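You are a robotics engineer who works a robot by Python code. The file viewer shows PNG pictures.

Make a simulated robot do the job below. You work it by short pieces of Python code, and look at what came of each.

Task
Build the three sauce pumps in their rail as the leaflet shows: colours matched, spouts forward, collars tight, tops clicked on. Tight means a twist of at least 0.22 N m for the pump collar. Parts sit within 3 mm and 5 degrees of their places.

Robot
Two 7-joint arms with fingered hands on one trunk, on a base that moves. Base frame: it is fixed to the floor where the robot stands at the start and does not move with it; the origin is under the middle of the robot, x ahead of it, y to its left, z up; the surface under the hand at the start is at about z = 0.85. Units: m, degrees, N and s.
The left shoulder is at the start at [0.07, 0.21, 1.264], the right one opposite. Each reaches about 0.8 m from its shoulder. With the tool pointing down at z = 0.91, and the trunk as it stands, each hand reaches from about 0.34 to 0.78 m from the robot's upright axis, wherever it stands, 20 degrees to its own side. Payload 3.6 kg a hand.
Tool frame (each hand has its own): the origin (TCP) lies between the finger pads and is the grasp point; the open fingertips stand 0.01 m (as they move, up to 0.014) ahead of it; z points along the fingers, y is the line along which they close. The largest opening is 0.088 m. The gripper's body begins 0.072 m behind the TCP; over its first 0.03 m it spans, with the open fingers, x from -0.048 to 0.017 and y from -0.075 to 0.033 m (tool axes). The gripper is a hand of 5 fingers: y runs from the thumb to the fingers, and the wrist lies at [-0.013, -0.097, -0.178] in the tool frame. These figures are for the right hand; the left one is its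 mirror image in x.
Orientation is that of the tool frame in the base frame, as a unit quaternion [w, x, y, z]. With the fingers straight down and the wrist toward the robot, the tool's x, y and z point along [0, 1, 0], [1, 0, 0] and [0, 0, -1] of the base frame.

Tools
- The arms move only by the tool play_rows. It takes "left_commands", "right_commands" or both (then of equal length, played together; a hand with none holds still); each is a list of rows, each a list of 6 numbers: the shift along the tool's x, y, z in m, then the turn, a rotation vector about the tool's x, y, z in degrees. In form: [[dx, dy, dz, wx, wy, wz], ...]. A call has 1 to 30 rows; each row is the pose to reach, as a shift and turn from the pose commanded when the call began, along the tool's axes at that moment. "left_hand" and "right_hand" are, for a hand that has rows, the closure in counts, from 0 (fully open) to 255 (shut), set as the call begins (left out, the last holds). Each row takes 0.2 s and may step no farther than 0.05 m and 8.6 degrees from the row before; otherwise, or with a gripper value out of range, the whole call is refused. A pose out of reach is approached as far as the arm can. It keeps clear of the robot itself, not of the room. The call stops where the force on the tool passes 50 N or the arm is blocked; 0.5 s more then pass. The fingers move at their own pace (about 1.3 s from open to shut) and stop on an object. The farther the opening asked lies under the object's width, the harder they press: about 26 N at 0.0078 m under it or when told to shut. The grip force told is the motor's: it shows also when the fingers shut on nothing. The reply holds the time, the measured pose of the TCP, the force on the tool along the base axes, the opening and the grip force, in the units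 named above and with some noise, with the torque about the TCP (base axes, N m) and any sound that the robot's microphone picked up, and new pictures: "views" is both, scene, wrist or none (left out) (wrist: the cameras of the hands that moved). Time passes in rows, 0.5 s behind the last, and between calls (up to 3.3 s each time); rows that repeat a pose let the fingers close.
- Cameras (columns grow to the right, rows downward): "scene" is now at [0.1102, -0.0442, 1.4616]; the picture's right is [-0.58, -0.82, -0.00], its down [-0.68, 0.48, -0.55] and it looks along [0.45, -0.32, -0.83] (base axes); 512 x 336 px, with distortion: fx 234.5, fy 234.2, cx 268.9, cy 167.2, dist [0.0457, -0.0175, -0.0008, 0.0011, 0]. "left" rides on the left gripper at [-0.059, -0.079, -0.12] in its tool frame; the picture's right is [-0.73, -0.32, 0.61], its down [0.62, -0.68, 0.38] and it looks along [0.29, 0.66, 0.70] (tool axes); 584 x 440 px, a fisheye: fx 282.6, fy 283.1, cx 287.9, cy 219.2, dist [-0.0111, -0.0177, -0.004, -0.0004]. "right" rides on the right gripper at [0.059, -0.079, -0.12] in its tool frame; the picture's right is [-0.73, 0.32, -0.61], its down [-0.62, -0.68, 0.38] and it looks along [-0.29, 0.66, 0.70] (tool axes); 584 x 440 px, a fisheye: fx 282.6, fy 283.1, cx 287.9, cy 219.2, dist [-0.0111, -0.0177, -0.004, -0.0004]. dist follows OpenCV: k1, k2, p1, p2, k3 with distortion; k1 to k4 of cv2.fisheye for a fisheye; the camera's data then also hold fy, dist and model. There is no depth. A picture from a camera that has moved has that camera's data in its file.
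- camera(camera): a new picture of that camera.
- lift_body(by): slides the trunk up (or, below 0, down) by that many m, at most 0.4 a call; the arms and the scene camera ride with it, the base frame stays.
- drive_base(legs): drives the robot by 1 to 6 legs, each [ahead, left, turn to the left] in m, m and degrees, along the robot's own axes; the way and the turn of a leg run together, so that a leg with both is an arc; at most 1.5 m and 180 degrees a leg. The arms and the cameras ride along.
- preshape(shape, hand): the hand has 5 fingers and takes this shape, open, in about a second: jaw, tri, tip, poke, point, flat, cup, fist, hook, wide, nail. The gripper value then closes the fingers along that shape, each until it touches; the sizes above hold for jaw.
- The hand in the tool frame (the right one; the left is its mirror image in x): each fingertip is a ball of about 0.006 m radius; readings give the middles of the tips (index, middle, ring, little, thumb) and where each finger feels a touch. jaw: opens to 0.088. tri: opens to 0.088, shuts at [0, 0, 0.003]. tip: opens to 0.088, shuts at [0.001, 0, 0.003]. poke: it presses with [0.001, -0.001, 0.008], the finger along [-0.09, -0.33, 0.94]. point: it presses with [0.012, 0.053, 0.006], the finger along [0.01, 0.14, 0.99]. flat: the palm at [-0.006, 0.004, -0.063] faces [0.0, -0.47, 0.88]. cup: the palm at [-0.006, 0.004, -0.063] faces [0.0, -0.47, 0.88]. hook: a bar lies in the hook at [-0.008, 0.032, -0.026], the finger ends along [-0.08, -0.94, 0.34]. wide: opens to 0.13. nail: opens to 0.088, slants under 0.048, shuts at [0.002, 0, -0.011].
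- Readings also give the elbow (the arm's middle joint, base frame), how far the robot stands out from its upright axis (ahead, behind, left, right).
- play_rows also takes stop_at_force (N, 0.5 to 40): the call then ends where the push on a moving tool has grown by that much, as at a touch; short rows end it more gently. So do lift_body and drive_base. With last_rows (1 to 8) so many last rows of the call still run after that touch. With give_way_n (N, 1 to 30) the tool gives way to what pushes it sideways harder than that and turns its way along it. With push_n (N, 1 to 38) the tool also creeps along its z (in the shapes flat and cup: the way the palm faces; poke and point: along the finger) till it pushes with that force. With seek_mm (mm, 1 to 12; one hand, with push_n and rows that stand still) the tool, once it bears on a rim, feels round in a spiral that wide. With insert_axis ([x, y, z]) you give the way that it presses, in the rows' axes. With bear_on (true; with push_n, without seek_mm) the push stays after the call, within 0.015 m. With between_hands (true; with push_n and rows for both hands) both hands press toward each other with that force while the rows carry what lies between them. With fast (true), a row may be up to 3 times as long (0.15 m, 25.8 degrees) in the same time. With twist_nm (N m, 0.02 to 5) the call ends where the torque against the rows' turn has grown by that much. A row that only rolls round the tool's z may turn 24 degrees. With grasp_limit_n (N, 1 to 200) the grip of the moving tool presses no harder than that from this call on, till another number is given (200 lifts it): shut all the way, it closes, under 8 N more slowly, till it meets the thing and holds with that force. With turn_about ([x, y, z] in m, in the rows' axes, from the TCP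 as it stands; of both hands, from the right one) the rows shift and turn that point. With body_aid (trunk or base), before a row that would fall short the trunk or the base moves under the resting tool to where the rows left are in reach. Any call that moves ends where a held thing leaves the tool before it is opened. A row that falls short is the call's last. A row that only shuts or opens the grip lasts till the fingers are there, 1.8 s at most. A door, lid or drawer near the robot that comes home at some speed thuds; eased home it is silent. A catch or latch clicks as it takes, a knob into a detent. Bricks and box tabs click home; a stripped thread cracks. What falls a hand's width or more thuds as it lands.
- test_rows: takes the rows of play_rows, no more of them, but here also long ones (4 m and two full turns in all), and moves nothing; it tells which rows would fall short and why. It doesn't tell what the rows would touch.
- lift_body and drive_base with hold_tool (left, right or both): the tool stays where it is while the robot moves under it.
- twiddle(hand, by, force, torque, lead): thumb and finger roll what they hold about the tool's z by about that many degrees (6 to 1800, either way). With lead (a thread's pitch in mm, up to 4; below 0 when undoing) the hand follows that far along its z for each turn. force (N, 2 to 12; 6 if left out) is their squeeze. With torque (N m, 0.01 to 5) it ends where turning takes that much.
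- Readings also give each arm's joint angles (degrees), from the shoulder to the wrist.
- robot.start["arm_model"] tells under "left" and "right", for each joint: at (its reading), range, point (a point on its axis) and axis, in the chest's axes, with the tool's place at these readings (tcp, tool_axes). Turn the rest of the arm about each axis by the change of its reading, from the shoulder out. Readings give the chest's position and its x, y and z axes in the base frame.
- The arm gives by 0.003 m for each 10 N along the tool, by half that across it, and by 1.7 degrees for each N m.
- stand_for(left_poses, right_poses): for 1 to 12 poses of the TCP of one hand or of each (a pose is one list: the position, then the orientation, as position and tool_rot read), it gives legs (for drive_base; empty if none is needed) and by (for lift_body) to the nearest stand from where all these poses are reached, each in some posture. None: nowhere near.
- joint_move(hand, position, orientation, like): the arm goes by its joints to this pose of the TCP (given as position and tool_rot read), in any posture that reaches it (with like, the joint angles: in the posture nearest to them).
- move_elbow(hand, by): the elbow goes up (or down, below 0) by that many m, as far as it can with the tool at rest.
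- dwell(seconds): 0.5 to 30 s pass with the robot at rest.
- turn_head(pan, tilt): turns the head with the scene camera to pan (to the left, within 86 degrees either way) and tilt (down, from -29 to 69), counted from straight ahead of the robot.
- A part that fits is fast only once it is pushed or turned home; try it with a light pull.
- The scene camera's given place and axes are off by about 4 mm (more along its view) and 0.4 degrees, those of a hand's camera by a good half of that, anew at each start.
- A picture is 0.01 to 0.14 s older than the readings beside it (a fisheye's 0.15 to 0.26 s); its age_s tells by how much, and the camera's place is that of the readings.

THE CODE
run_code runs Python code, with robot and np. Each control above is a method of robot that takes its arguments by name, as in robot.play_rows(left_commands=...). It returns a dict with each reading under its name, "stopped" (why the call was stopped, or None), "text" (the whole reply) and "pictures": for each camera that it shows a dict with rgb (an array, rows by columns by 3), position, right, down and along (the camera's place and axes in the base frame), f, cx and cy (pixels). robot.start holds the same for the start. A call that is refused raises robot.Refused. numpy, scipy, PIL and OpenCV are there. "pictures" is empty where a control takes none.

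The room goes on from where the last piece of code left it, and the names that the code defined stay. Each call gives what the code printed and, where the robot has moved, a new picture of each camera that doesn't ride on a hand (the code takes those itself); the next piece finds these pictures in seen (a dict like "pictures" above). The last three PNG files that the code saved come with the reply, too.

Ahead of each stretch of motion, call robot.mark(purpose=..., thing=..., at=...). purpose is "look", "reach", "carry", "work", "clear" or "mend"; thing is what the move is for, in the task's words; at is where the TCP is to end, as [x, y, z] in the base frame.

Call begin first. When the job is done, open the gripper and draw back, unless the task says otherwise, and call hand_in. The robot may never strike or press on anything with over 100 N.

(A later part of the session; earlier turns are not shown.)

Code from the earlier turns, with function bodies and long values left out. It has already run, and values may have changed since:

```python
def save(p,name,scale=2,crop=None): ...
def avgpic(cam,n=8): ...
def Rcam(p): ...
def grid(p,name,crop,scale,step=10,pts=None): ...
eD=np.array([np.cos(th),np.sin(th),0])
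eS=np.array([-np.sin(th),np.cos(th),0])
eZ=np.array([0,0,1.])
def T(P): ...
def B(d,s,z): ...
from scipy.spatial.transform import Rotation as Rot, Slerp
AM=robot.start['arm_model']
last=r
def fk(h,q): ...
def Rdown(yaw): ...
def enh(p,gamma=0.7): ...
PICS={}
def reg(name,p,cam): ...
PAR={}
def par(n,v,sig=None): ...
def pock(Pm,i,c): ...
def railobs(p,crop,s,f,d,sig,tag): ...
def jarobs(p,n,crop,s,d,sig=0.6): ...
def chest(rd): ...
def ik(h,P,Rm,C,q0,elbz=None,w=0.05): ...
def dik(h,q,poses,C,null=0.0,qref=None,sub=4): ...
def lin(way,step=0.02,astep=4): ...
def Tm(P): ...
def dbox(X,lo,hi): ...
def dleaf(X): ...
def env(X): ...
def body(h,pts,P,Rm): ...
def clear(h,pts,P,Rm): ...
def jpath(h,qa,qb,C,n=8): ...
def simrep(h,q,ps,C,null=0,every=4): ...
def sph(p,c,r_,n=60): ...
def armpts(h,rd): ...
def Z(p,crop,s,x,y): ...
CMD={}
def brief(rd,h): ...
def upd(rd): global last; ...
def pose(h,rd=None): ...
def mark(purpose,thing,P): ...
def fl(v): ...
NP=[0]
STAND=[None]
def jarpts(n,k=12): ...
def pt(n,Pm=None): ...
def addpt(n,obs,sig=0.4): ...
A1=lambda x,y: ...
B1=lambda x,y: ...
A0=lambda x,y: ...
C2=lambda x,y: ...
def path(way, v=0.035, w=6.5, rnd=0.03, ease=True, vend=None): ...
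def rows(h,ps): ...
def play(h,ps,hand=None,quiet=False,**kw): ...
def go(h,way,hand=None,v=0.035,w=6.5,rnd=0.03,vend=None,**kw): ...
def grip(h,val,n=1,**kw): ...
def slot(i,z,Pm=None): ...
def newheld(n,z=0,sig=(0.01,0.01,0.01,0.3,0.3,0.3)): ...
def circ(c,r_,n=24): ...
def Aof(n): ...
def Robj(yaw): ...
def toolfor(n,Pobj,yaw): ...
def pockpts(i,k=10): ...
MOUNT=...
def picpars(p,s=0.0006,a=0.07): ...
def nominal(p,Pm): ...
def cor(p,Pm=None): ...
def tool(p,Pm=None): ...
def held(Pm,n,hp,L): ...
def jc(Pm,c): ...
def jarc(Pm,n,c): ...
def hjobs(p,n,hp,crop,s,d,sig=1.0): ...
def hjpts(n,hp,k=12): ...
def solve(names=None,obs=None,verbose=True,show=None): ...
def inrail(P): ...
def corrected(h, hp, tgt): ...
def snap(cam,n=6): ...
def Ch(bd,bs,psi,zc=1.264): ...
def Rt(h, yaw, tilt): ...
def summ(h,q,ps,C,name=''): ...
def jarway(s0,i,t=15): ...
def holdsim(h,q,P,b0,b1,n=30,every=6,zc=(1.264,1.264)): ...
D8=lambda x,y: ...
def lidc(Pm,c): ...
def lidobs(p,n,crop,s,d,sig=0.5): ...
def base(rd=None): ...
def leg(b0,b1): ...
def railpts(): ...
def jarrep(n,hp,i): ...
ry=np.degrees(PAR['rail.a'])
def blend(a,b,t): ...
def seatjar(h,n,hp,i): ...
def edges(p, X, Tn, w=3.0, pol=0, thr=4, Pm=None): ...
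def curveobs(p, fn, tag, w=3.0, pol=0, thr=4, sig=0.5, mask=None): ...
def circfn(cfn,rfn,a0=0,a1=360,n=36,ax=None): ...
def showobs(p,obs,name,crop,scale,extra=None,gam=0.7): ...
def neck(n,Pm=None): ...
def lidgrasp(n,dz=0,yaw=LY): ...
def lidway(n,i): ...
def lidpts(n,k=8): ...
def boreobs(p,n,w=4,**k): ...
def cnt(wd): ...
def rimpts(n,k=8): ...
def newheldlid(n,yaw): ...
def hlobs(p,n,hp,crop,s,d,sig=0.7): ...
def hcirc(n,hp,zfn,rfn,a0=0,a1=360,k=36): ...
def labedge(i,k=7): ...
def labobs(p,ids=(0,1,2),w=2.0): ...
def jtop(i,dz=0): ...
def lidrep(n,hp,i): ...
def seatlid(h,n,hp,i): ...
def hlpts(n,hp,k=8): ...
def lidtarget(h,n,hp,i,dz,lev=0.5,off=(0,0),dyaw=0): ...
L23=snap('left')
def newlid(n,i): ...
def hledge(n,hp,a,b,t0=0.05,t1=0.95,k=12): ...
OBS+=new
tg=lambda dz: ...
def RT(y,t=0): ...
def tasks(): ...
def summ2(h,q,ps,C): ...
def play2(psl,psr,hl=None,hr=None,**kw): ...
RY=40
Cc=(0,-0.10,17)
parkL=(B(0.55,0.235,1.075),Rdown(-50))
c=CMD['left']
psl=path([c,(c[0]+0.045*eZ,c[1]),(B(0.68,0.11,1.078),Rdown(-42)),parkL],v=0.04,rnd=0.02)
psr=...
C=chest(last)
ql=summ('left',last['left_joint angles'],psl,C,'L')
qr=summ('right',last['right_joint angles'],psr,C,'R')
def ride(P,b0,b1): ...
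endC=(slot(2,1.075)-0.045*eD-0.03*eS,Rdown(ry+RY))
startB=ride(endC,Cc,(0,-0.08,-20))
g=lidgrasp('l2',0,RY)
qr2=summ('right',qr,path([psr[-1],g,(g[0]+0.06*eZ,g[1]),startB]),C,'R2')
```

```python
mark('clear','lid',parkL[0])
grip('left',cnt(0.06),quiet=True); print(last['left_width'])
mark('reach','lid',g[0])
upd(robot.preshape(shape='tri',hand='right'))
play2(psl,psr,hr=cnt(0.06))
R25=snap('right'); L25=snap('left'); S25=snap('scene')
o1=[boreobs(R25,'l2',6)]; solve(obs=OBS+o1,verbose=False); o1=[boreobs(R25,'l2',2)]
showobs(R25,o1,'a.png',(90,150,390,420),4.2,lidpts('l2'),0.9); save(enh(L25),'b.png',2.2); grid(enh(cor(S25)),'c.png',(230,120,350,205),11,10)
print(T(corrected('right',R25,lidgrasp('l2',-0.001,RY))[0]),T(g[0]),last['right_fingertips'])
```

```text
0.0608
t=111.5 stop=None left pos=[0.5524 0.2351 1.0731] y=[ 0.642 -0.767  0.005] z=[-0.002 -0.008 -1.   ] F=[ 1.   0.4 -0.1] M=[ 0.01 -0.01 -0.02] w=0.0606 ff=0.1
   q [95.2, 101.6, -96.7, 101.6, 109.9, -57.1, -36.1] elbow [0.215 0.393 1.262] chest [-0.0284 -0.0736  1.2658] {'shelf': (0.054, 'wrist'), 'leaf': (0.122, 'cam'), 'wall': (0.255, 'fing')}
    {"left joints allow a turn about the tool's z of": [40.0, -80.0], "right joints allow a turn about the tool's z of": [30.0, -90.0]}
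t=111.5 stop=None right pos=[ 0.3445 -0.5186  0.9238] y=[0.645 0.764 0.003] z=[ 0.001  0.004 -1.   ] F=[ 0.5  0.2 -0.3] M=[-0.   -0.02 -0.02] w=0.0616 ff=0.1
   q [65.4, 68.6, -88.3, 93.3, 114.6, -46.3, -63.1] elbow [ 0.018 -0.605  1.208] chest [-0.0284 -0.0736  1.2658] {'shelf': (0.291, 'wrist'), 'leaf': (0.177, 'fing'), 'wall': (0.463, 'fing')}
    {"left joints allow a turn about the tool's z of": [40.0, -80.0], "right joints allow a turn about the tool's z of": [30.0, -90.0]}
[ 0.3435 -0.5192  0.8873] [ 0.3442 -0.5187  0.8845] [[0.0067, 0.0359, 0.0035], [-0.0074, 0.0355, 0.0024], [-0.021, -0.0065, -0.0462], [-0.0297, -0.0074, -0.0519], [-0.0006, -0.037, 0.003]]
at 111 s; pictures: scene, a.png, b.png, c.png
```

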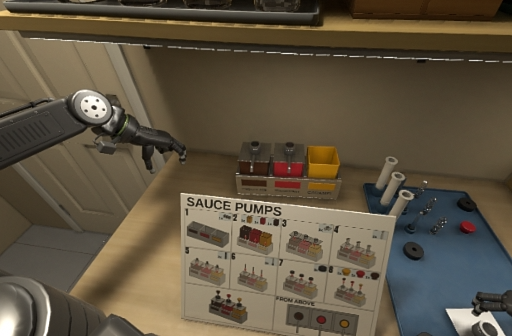

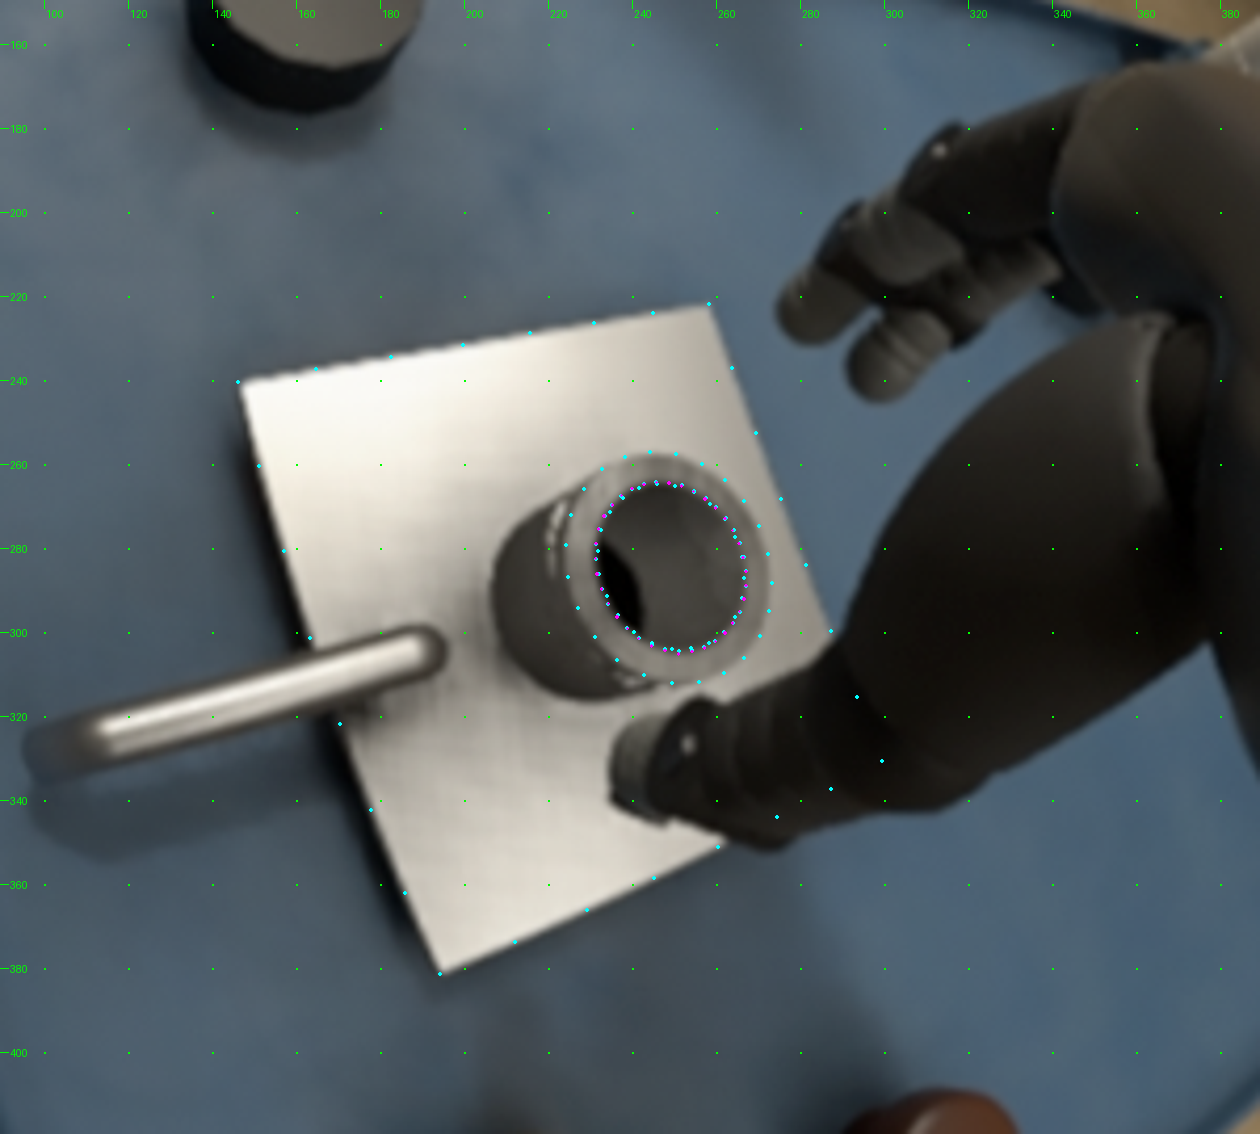

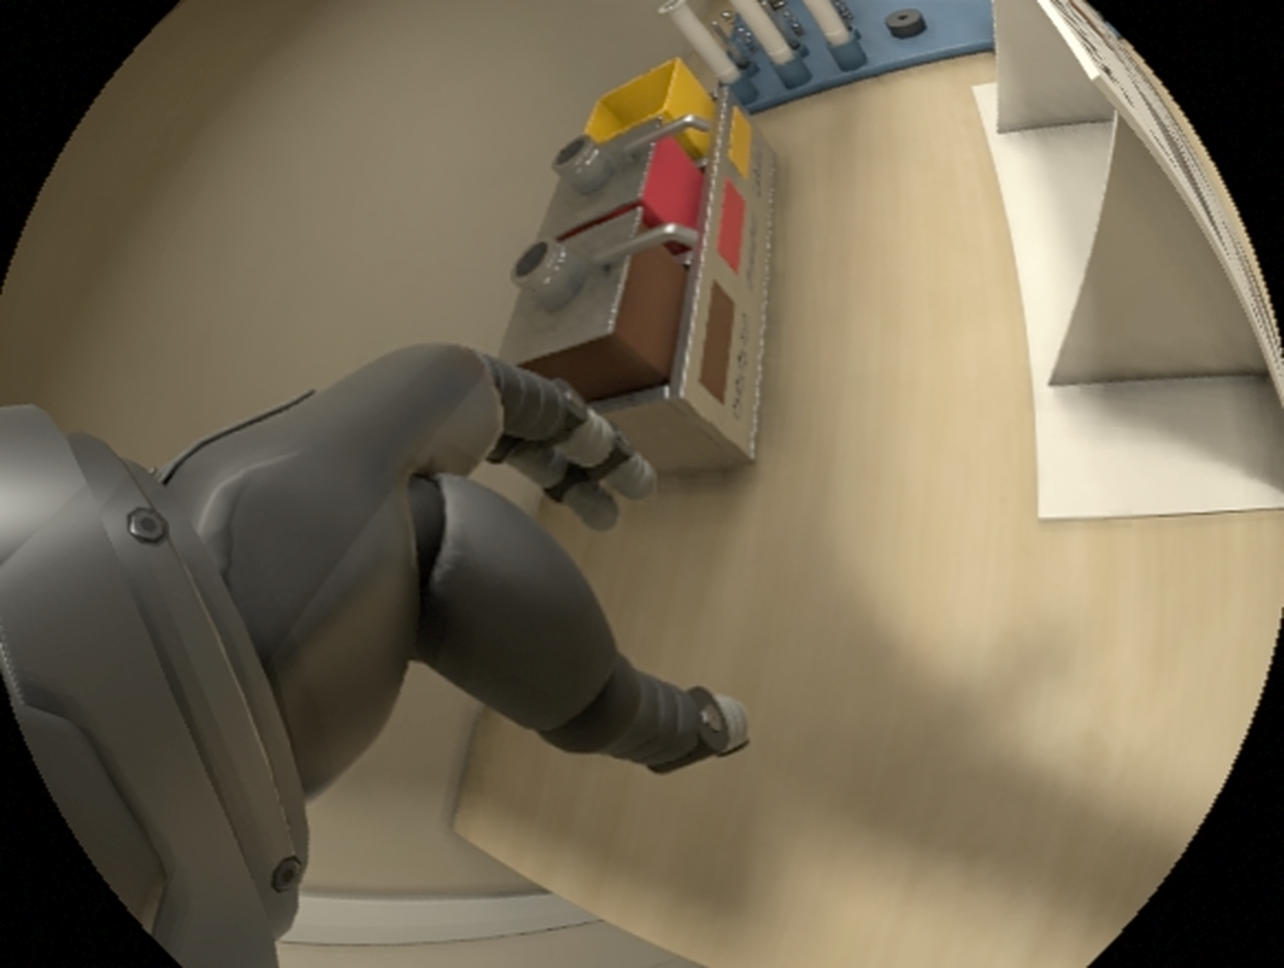

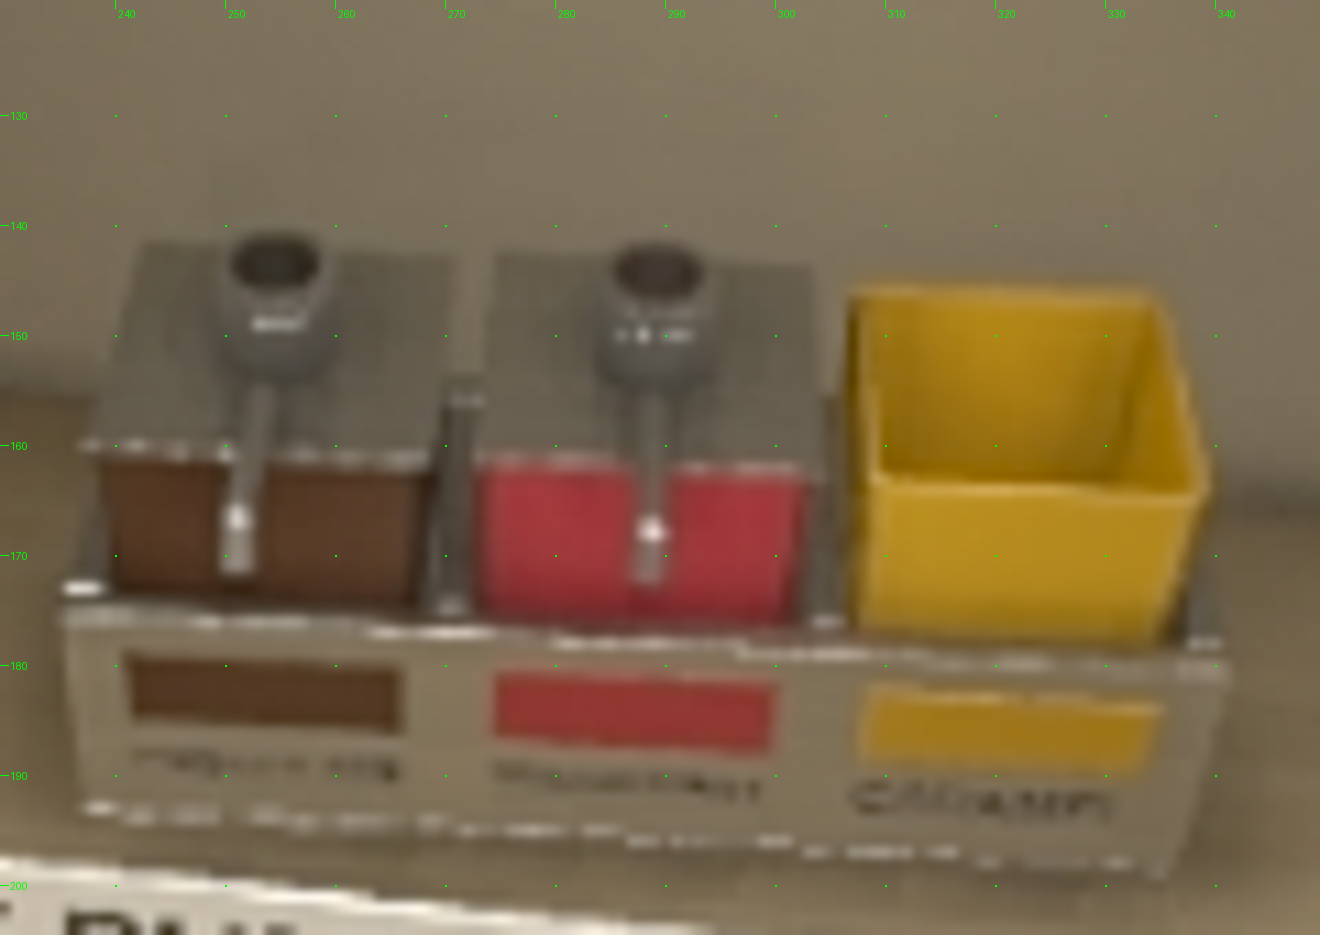

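```python
OBS+=o1; lidobs(R25,'l2',(90,150),4.2,dict(FL=(239,382),BL=(710,303),FR=(441,974)),0.6); solve(show=['right','l2',R25['name']])
print(T(tool(R25)[0]),T(pose('right')[0]),T(CMD['right'][0]))
g=lidgrasp('l2',0.0,RY)
go('right',[g],v=0.018,quiet=True)
grip('right',255,n=2,grasp_limit_n=22)
assert last['right_finger_force']>12
mark('carry','lid',jtop(2,0.025))
go('right',[(g[0]+0.06*eZ,g[1]),startB],v=0.04,rnd=0.03)
R26=snap('right')
grid(enh(R25,0.6),'a.png',(100,40,260,200),7); grid(enh(R25,0.6),'b.png',(190,380,370,440),7); save(enh(R26),'c.png',2.2)
```

```text
R_6:lab=0.71 R0:l2=1.09 R_1:l2=1.09 S_42:hl1=0.95 L_44:pock=1.30 L_50:hl0=1.02
right.tx=0.0026(0.7); right.ty=-0.0009(0.7); right.tz=-0.0027(0.8); right.rx=0.0006(1.5); right.ry=0.0046(1.6); right.rz=0.0048(1.1); l2.d=0.3444(0.6); l2.s=-0.5187(0.6); l2.a=0.1715(3.2); l2.z=0.8639(1.2); R_54.ox=0.0000(0.5); R_54.oy=0.0002(0.5); R_54.oz=-0.0001(0.5); R_54.ax=0.0001(1.2); R_54.ay=0.0002(1.2); R_54.az=0.0001(1.2)
[ 0.3449 -0.5182  0.9212] [ 0.3445 -0.5186  0.9238] [ 0.3442 -0.5187  0.9245]
t=115.1 stop=None right pos=[ 0.3439 -0.52    0.8841] y=[0.645 0.764 0.003] z=[ 0.001  0.004 -1.   ] F=[-0.2  0.1  1. ] M=[ 0.03  0.   -0.01] w=0.0269 ff=15.1
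   q [60.4, 65.6, -88.0, 88.6, 116.0, -43.2, -68.0] elbow [ 0.026 -0.597  1.192] chest [-0.0284 -0.0738  1.2658] {'shelf': (0.321, 'wrist'), 'leaf': (0.183, 'fing'), 'wall': (0.464, 'fing')}
    {'left_mean force': [-0.03, 0.27, 0.01], 'right_mean force': [0.09, 0.03, 0.01], 'right_touch': [[0.0067, 0.016, 0.0033], [-0.0046, 0.0166, 0.0035], None, None, [0.0004, -0.0172, 0.0008]], "right joints allow a turn about the tool's z of": [20.0, -100.0]}
   meas-cmd [-0.0005 -0.0013 -0.0008] [ 0.23 -0.03 -0.01]
t=117.6 stop=None right pos=[ 0.4918 -0.586   1.0751] y=[0.992 0.125 0.002] z=[ 0.002  0.003 -1.   ] F=[ 0.5  0.6 -1.8] M=[ 0.03 -0.01 -0.02] w=0.0247 ff=21.3
   q [89.4, 54.6, -91.0, 76.5, 94.3, -51.5, -7.0] elbow [ 0.103 -0.59   1.262] chest [-0.0279 -0.074   1.2644] {'shelf': (0.11, 'wrist'), 'leaf': (0.234, 'cam'), 'wall': (0.312, 'fing')}
    {'right_touch': [[0.0062, 0.0167, 0.0026], [-0.0053, 0.0155, 0.0037], None, None, [-0.0002, -0.0181, 0.0009]], "right joints allow a turn about the tool's z of": [110.0, -50.0]}
   meas-cmd [ 0.0013 -0.0016  0.0001] [ 0.2  -0.11  0.01]
at 118 s; pictures: scene, a.png, b.png, c.png
```

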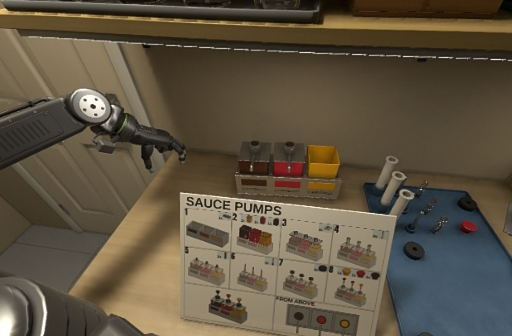

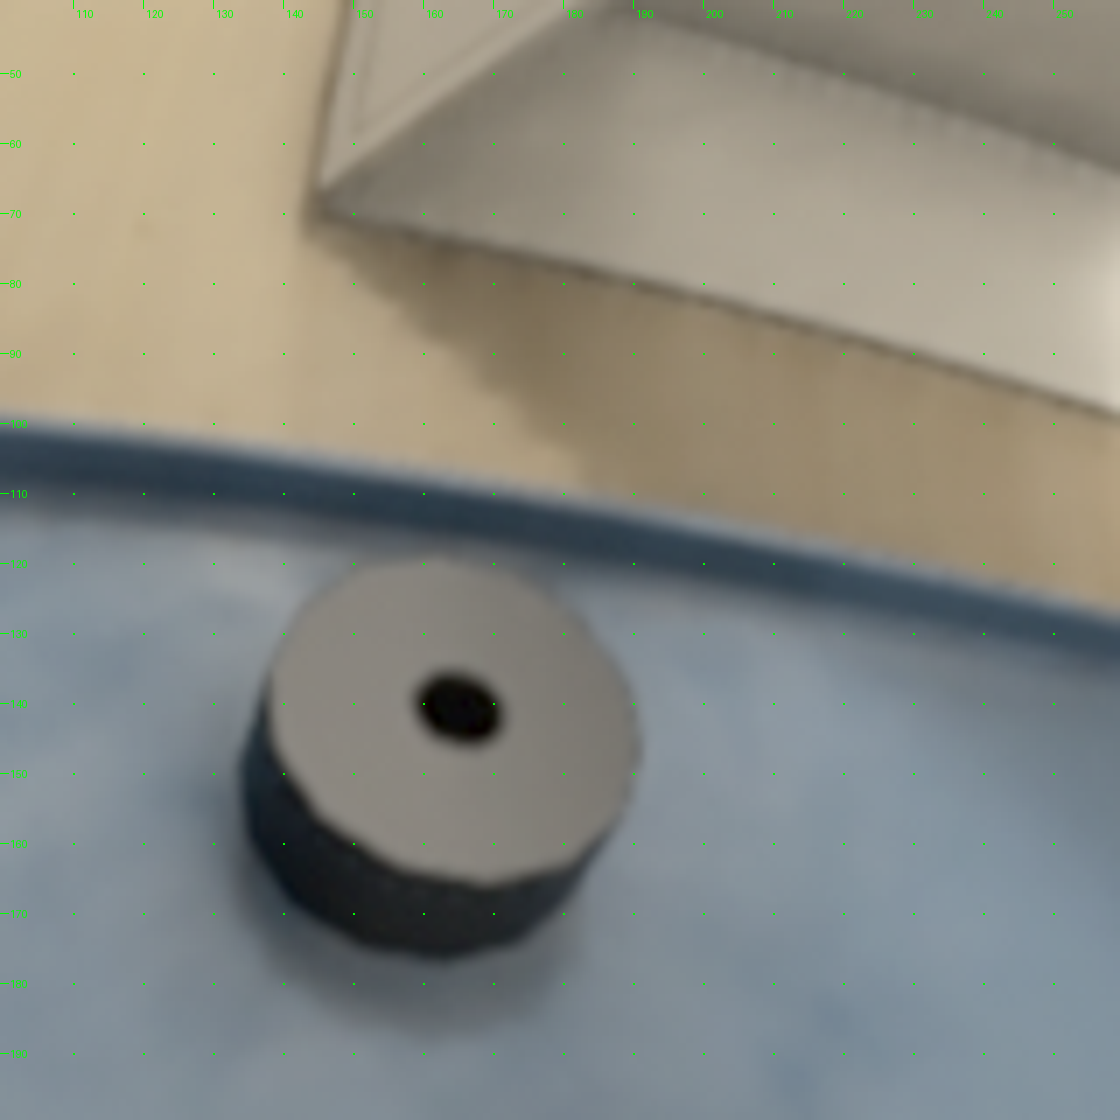

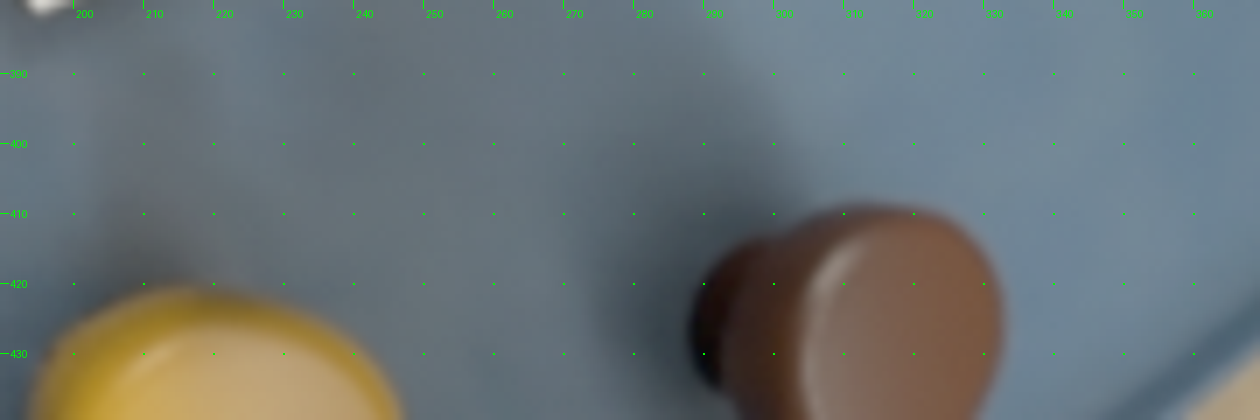

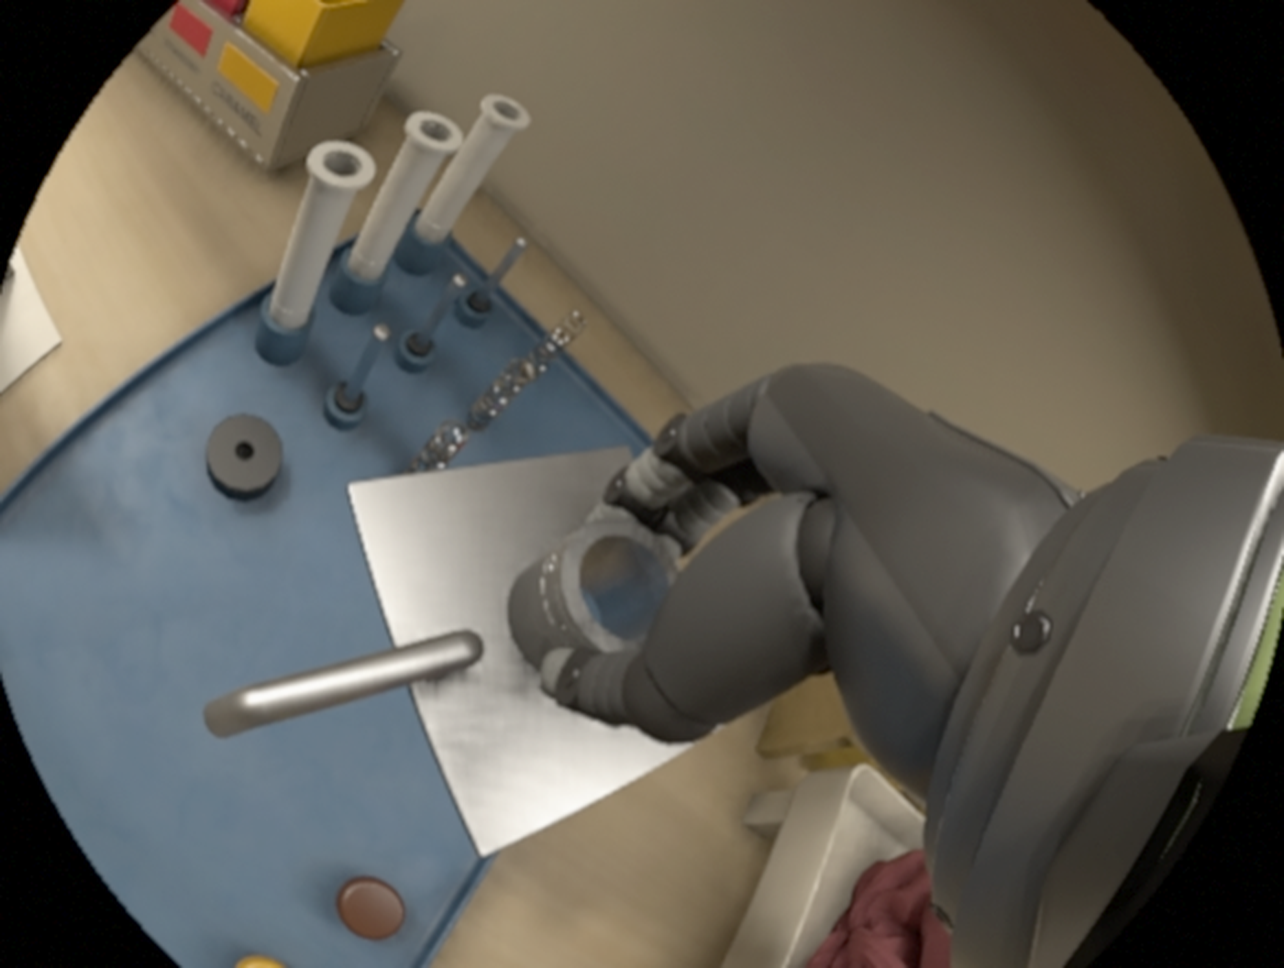

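```python
D=[];E_=[]
for n,p in PICS.items():
    if p['cam']!='scene' and 'rd' in p:
        t,M=MOUNT[p['cam']]; Rm=Rcam(p)@M.T; P=p['position']-Rm@t; Pr,Rr=pose(p['cam'],p['rd'])
        D.append(np.r_[P-Pr,np.degrees(Rot.from_matrix(Rm@Rr.T).as_rotvec())])
        if p.get('cmd') is not None and not p['rd']['stopped']: E_.append(np.r_[P-p['cmd'][0],Pr-p['cmd'][0]])
print(len(D),np.mean(D,0),np.std(D,0)); print(np.std(E_,0))
lg=leg(base(),Cc); print(lg)
upd(robot.drive_base(legs=[lg],hold_tool='left')); print(base()); brief(last,'left'); brief(last,'right')
STAND[0]='stC'; par('stC.x',0,0.003); par('stC.y',0,0.003); par('stC.a',0,0.004)
CMD['left']=pose('left'); CMD['right']=pose('right')
upd(robot.turn_head(pan=-26,tilt=42))
R27=snap('right'); S27=snap('scene'); save(enh(R27),'a.png',2.2); save(enh(S27),'b.png',2.6)
```

```text
35 [ 0.     -0.0001  0.      0.0253  0.0301  0.0146] [0.0008 0.0009 0.0007 0.0856 0.0751 0.1069]
[0.0015 0.0014 0.0011 0.0013 0.0014 0.001 ]
[0.0010934954108304915, -0.021841482297885868, 37.3]
[ 0.0015 -0.0996 18.    ]
t=123.3 stop=None left pos=[0.5478 0.2451 1.0745] y=[ 0.654 -0.757  0.002] z=[-0.006 -0.009 -1.   ] F=[0.3 0.3 0.3] M=[-0.03 -0.01  0.02] w=0.0606 ff=0.0
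   q [92.2, 38.0, -95.8, 68.3, 119.0, -58.0, -45.1] elbow [0.198 0.361 1.27 ] chest [-0.0328 -0.0942  1.2631] {'shelf': (0.054, 'wrist'), 'leaf': (0.13, 'cam'), 'wall': (0.26, 'fing')}
    {'right_touch': [[0.0063, 0.0161, 0.0029], [-0.0039, 0.016, 0.0036], None, None, [0.0, -0.0177, 0.002]]}
t=123.3 stop=None right pos=[ 0.7011 -0.1962  1.074 ] y=[0.703 0.711 0.003] z=[ 0.001  0.004 -1.   ] F=[-0.6  0.3 -2.4] M=[-0.03 -0.01  0.03] w=0.0247 ff=22.4
   q [90.2, 54.8, -91.8, 77.0, 94.6, -51.2, -6.8] elbow [ 0.397 -0.438  1.263] chest [-0.0328 -0.0942  1.2631] {'shelf': (0.053, 'fore'), 'leaf': (0.122, 'fore'), 'wall': (0.105, 'fing')}
    {'right_touch': [[0.0063, 0.0161, 0.0029], [-0.0039, 0.016, 0.0036], None, None, [0.0, -0.0177, 0.002]]}
at 125 s; pictures: scene, a.png, b.png
```

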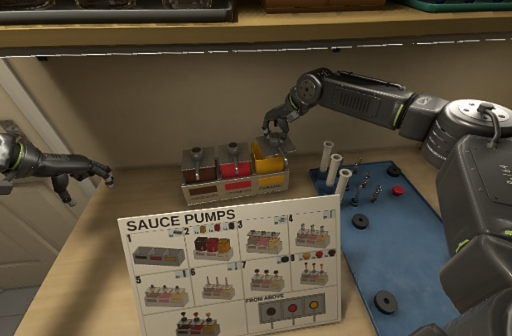

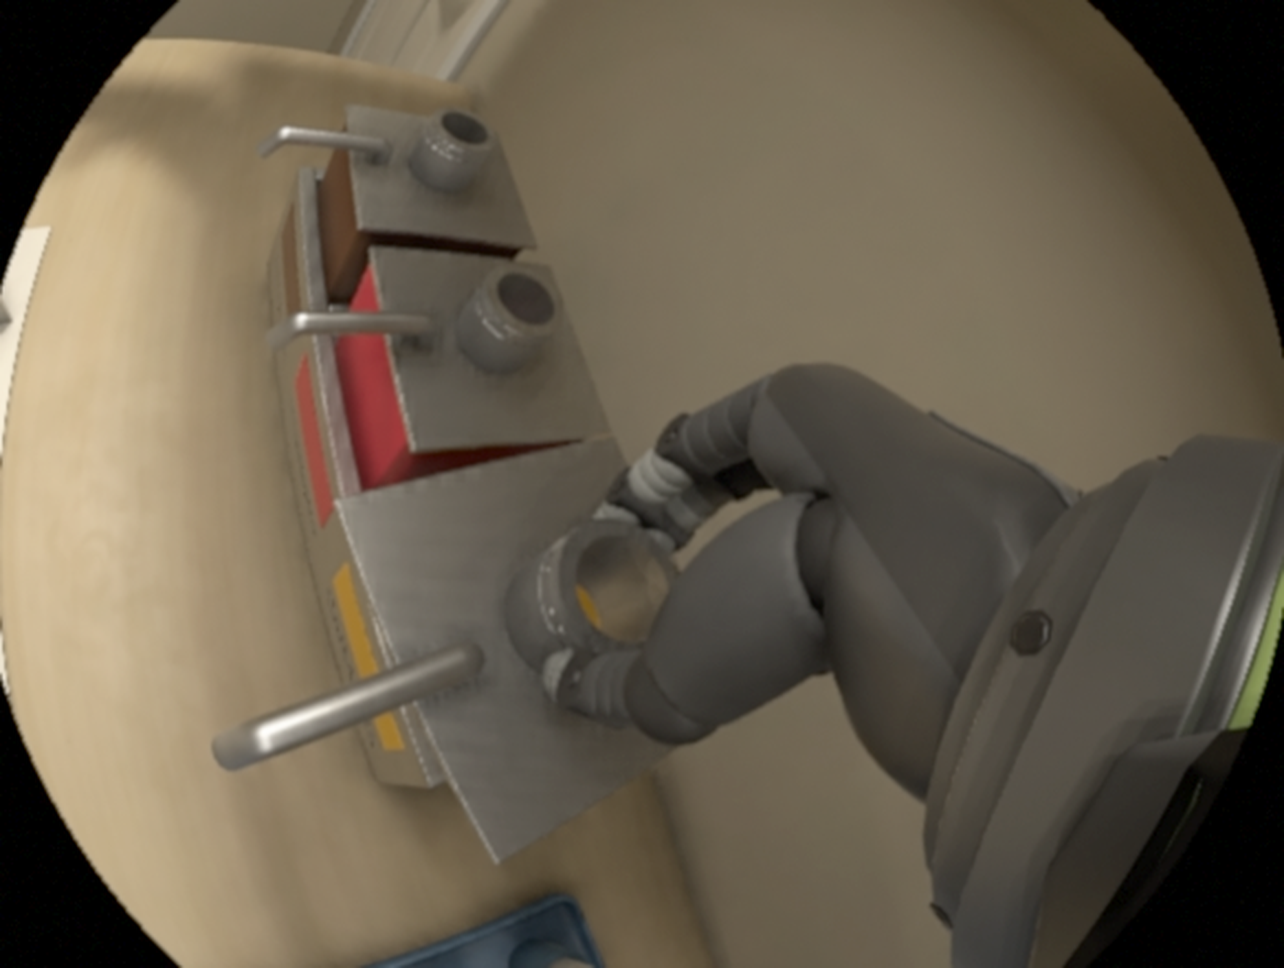

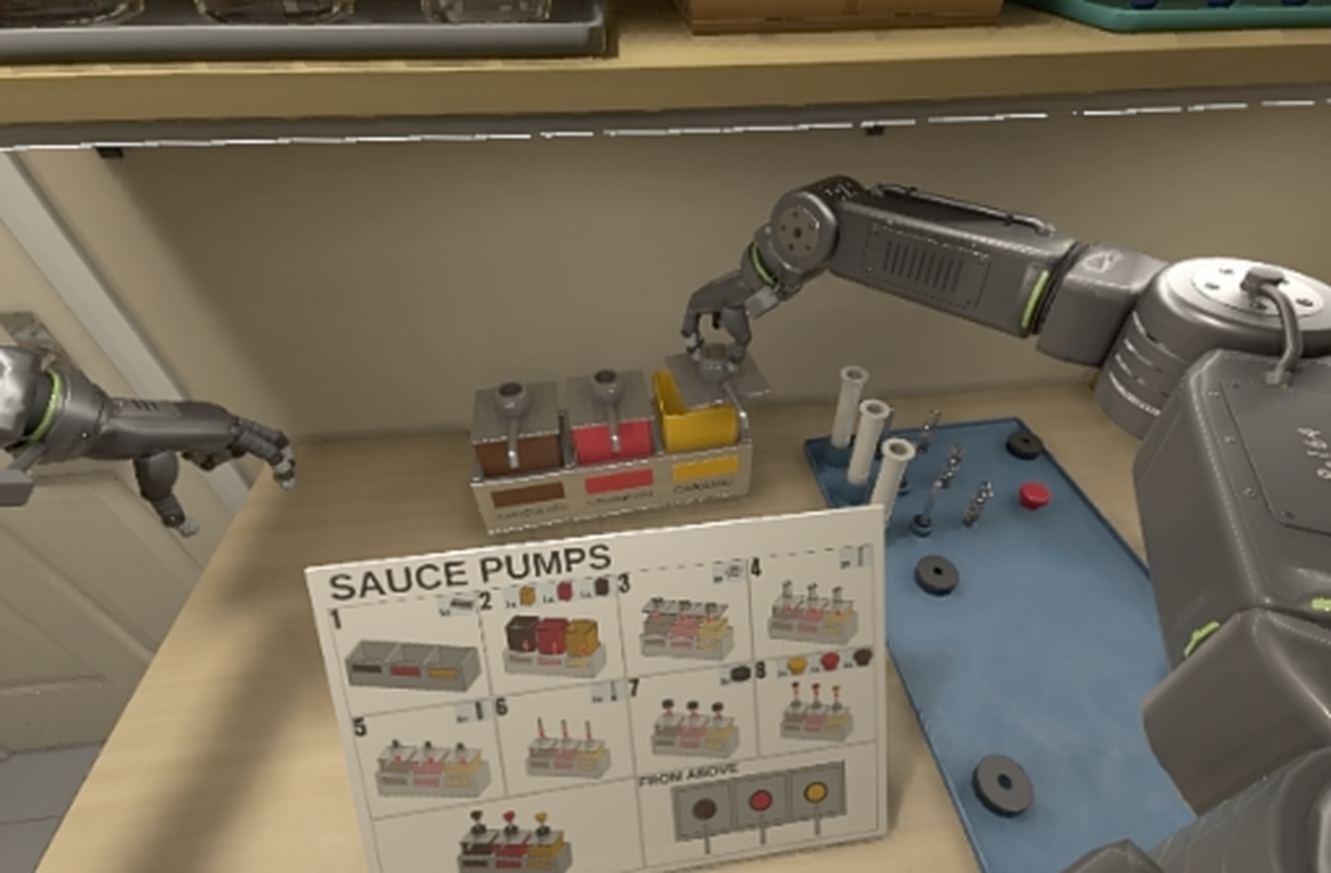

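```python
def setprior(p):
    if p['cam']=='scene' or 'rd' not in p: return
    t,M=MOUNT[p['cam']]; Rm=Rcam(p)@M.T; P=p['position']-Rm@t; Pr,Rr=pose(p['cam'],p['rd'])
    w=0.5*Rot.from_matrix(Rr@Rm.T).as_rotvec(); d=0.5*((Pr+Rr@t)-p['position'])
    for k,v,s in zip(['ox','oy','oz','ax','ay','az'],np.r_[d,w],[0.00045]*3+[np.radians(0.06)]*3): par(p['name']+'.'+k,v,s)
for p in PICS.values():
    if p['name']+'.ox' in PAR: setprior(p)
def snap(cam,n=6):
    p=avgpic(cam,n); NP[0]+=1; p['stand']=STAND[0]; p['rd']=last; p['cmd']=CMD.get(cam); reg(cam[0].upper()+'_'+str(NP[0]),p,cam); picpars(p); setprior(p); return p
L27=snap('left')
newlid('m0',0); newheldlid('hl2',RY)
OBS+=[hlobs(R27,'hl2',R27,(0,0),2.2,dict(FL=(334,501),FR=(497,864))),hlobs(R27,'hl2',R27,(0,0),2.2,dict(N=(622,587)),1.5)]
lidobs(R27,'m1',(0,0),2.2,dict(FL=(370,248),FR=(412,453),BL=(549,264),N=(525,299)),0.7); lidobs(R27,'m0',(0,0),2.2,dict(FL=(346,105),FR=(358,231),BR=(537,247),N=(464,127)),0.7)
lidobs(S25,'m0',(230,120),11,dict(BL=(143,241),BR=(458,255),FR=(441,462),FL=(82,444),N=(276,263)),0.5); lidobs(S25,'m1',(230,120),11,dict(BL=(497,252),BR=(815,266),FR=(822,473),FL=(474,456),N=(658,273)),0.5)
OBS+=labobs(S25)+labobs(S27,w=2.5)
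solve(verbose=False)
new=[boreobs(R27,'m0',2.5),boreobs(R27,'m1',2.5),boreobs(L25,'m0',3),boreobs(L25,'m1',3),boreobs(L27,'m0',3),boreobs(L27,'m1',3),boreobs(L23,'m1',2.5)]+labobs(L25)+labobs(L27)
new+=[curveobs(R27,hledge('hl2',R27,'FL','BL',0.05,0.85),'eL',w=4,thr=3),curveobs(R27,hledge('hl2',R27,'FR','BR',0.05,0.55),'eR',w=4,thr=3)]
OBS+=new; solve(show=['left','right','scene','rail','lid','m0','m1','hl2','stC','stB'])
for i in (0,1): print(inrail(neck('m%d'%i))-[0,(1-i)*PAR['rail.p'],0],np.degrees(PAR['m%d.a'%i]-PAR['rail.a']))
lidrep('hl2',R27,2)
showobs(R27,OBS,'a.png',(90,30,340,410),3.6,np.vstack([hlpts('hl2',R27),lidpts('m0',3),lidpts('m1',3)]))
showobs(L27,OBS,'b.png',(200,0,380,200),6.5,np.vstack([hlpts('hl2',R27,4),rimpts('j2',5)]))
```

```text
R_11:pock=0.96 R_6:lab=0.74 R0:l2=1.10 R_1:l2=1.17 L_38:l0=0.78 S_42:hl1=0.96 L_44:pock=1.25 S_59:lab0=0.54 S_59:lab1=0.52 S_59:lab2=0.92 L_60:lab2=1.08
scene.tx=0.0013(1.3); scene.ty=0.0017(1.3); scene.tz=0.0071(0.8); scene.rx=-0.0014(1.7); scene.ry=-0.0009(1.6); scene.rz=-0.0046(0.8); left.tx=-0.0007(0.6); left.ty=0.0018(0.5); left.tz=0.0048(0.7); left.rx=-0.0053(1.1); left.ry=0.0007(1.2); left.rz=-0.0010(0.9); right.tx=0.0029(0.6); right.ty=-0.0010(0.6); right.tz=-0.0022(0.7); right.rx=-0.0004(1.4); right.ry=0.0049(1.4); right.rz=0.0049(1.0); rail.d=0.7326(0.5); rail.s=-0.0685(0.4); rail.a=0.0716(1.2); rail.p=0.1099(0.1); rail.w=0.0492(0.1); rail.b=0.0478(0.2); rail.h=0.9472(0.8); rail.lw=0.0419(0.1); rail.l1=0.9340(0.8); rail.l0=0.9043(0.8); rail.lf=0.0597(0.3); lid.w=0.0488(0.1); lid.n=0.0304(0.2); stB.x=-0.0001(0.4); stB.y=0.0000(0.5); stB.a=0.0006(0.9); lid.ri=0.0131(0.0); m1.d=0.7349(0.5); m1.s=-0.0684(0.5); m1.z=1.0049(0.8); m1.a=0.0732(4.5); stC.x=0.0002(0.7); stC.y=0.0004(1.0); stC.a=-0.0004(1.5); m0.d=0.7239(0.6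); m0.s=0.0405(0.6); m0.z=1.0049(0.8); m0.a=0.0670(8.6); hl2.x=0.0009(0.5); hl2.y=-0.0010(0.5); hl2.z=0.0180(1.1); hl2.wx=-0.0335(14.9); hl2.wy=-0.0661(19.9); hl2.wz=0.6242(6.0)
[[-0.0008 -0.0005  1.0353]] -0.26838344579292117
[[ 0.0023 -0.      1.0354]] 0.09026449830230995
lid centre vs jar top [-0.0418 -0.0181  0.0538] yaw vs jar 5.36 up [-0.0565  0.0428  0.9975]
at 125 s; pictures: a.png, b.png
```

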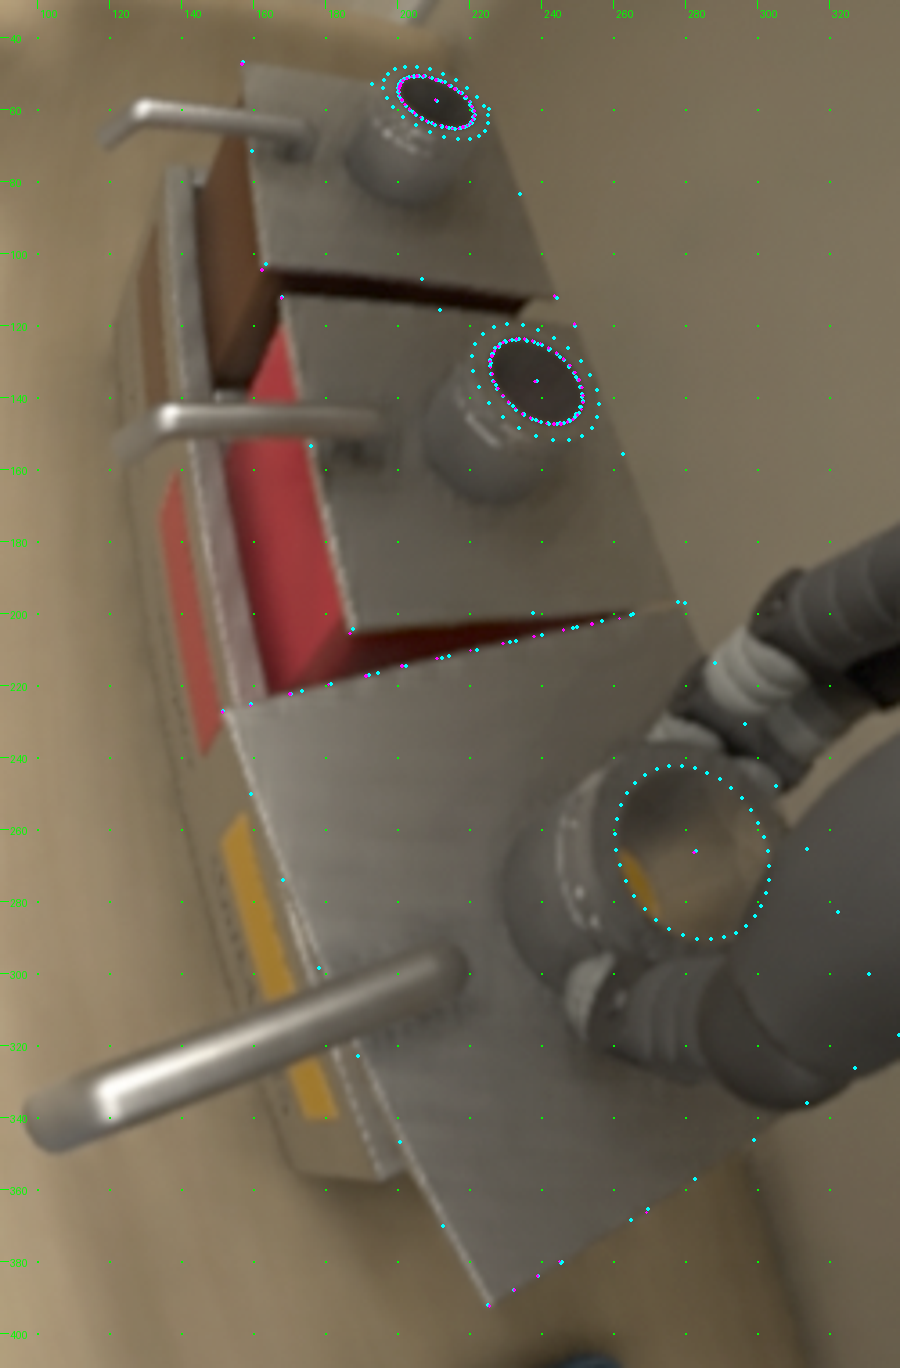

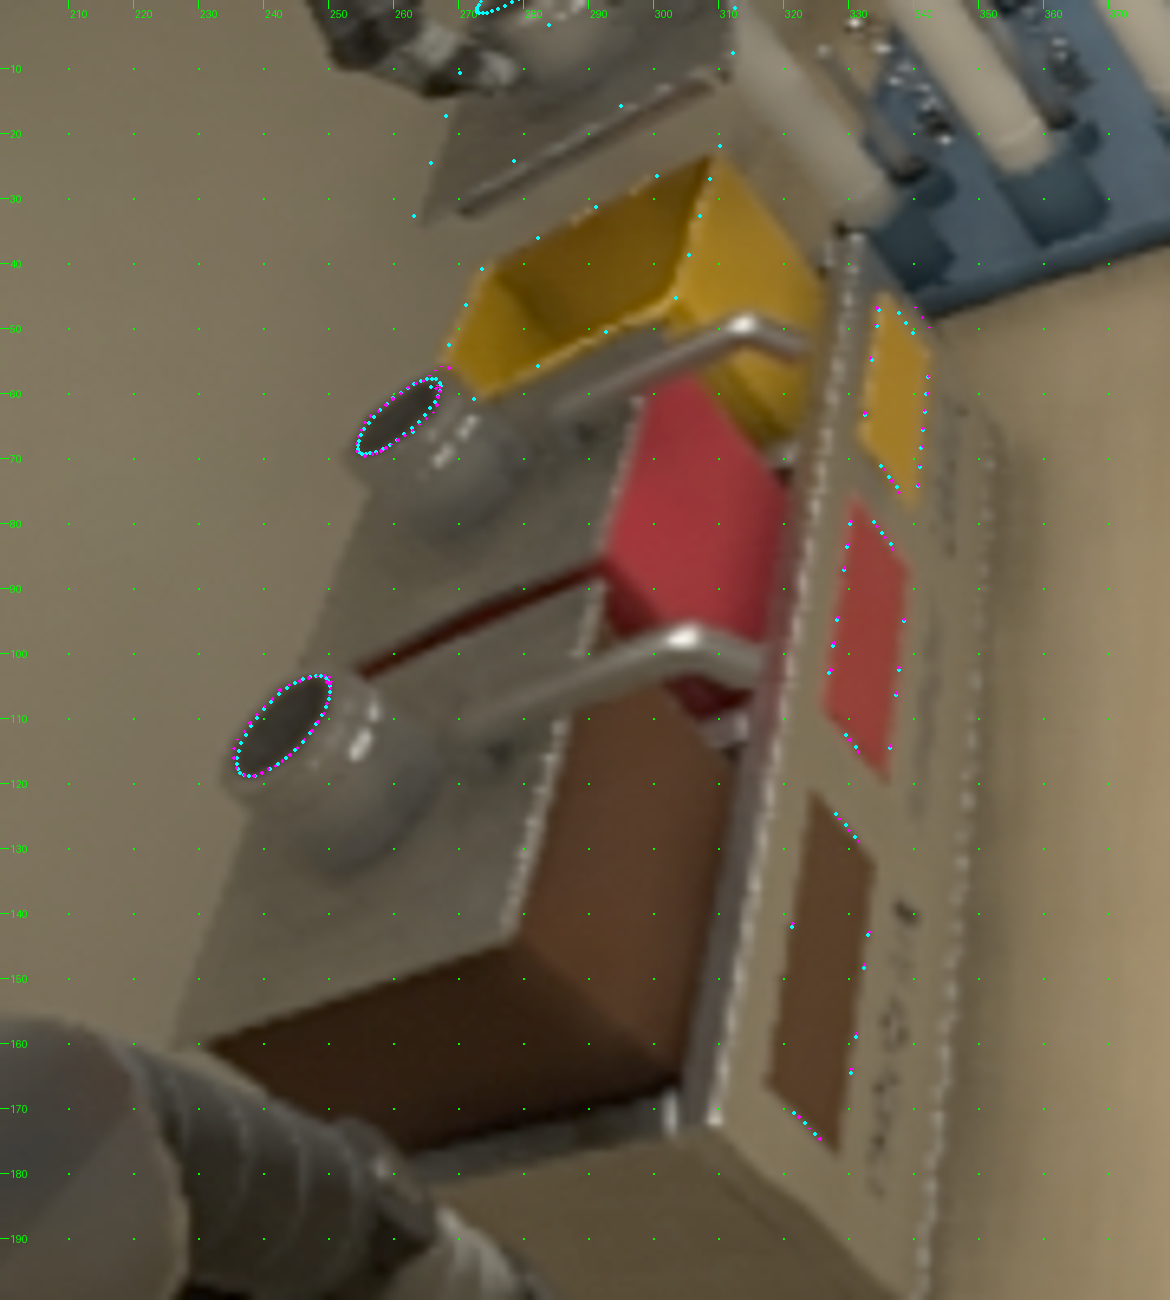

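```python
tg=lambda dz: lidtarget('right','hl2',R27,2,dz,0.8,(0,-0.001),0)
a=tg(0.045); go('right',[(a[0]-0.008*eD,a[1]),tg(0.018)],v=0.025,rnd=0.015)
R28=snap('right'); L28=snap('left'); S28=snap('scene')
grid(enh(cor(R28)),'a.png',(110,130,370,420),4.5,20,np.vstack([hlpts('hl2',R28),rimpts('j2')]))
grid(enh(cor(L28)),'b.png',(240,0,340,80),12,10,np.vstack([hlpts('hl2',R28,3),rimpts('j2',4)]))
grid(enh(cor(S28)),'c.png',(215,110,305,195),13,10,np.vstack([hlpts('hl2',R28,3),rimpts('j2',4)]))
```

```text
t=127.1 stop=None right pos=[ 0.7415 -0.1783  1.0384] y=[ 0.765  0.644 -0.01 ] z=[-0.043  0.035 -0.998] F=[ 0.3 -0.1 -1.4] M=[ 0.04 -0.01  0.01] w=0.0242 ff=21.6
   q [85.1, 44.5, -89.7, 59.6, 97.2, -49.6, -9.5] elbow [ 0.419 -0.392  1.243] chest [-0.0325 -0.0943  1.2631] {'shelf': (0.076, 'fore'), 'leaf': (0.091, 'fore'), 'wall': (0.062, 'fing')}
    {'right_touch': [[0.007, 0.0161, 0.002], [-0.0048, 0.0158, 0.0057], None, None, [0.0005, -0.0179, 0.0017]], "right joints allow a turn about the tool's z of": [100.0, -30.0]}
   meas-cmd [-0.0008 -0.0015  0.0003] [-0.23 -0.02  0.05]
at 127 s; pictures: scene, a.png, b.png, c.png
```

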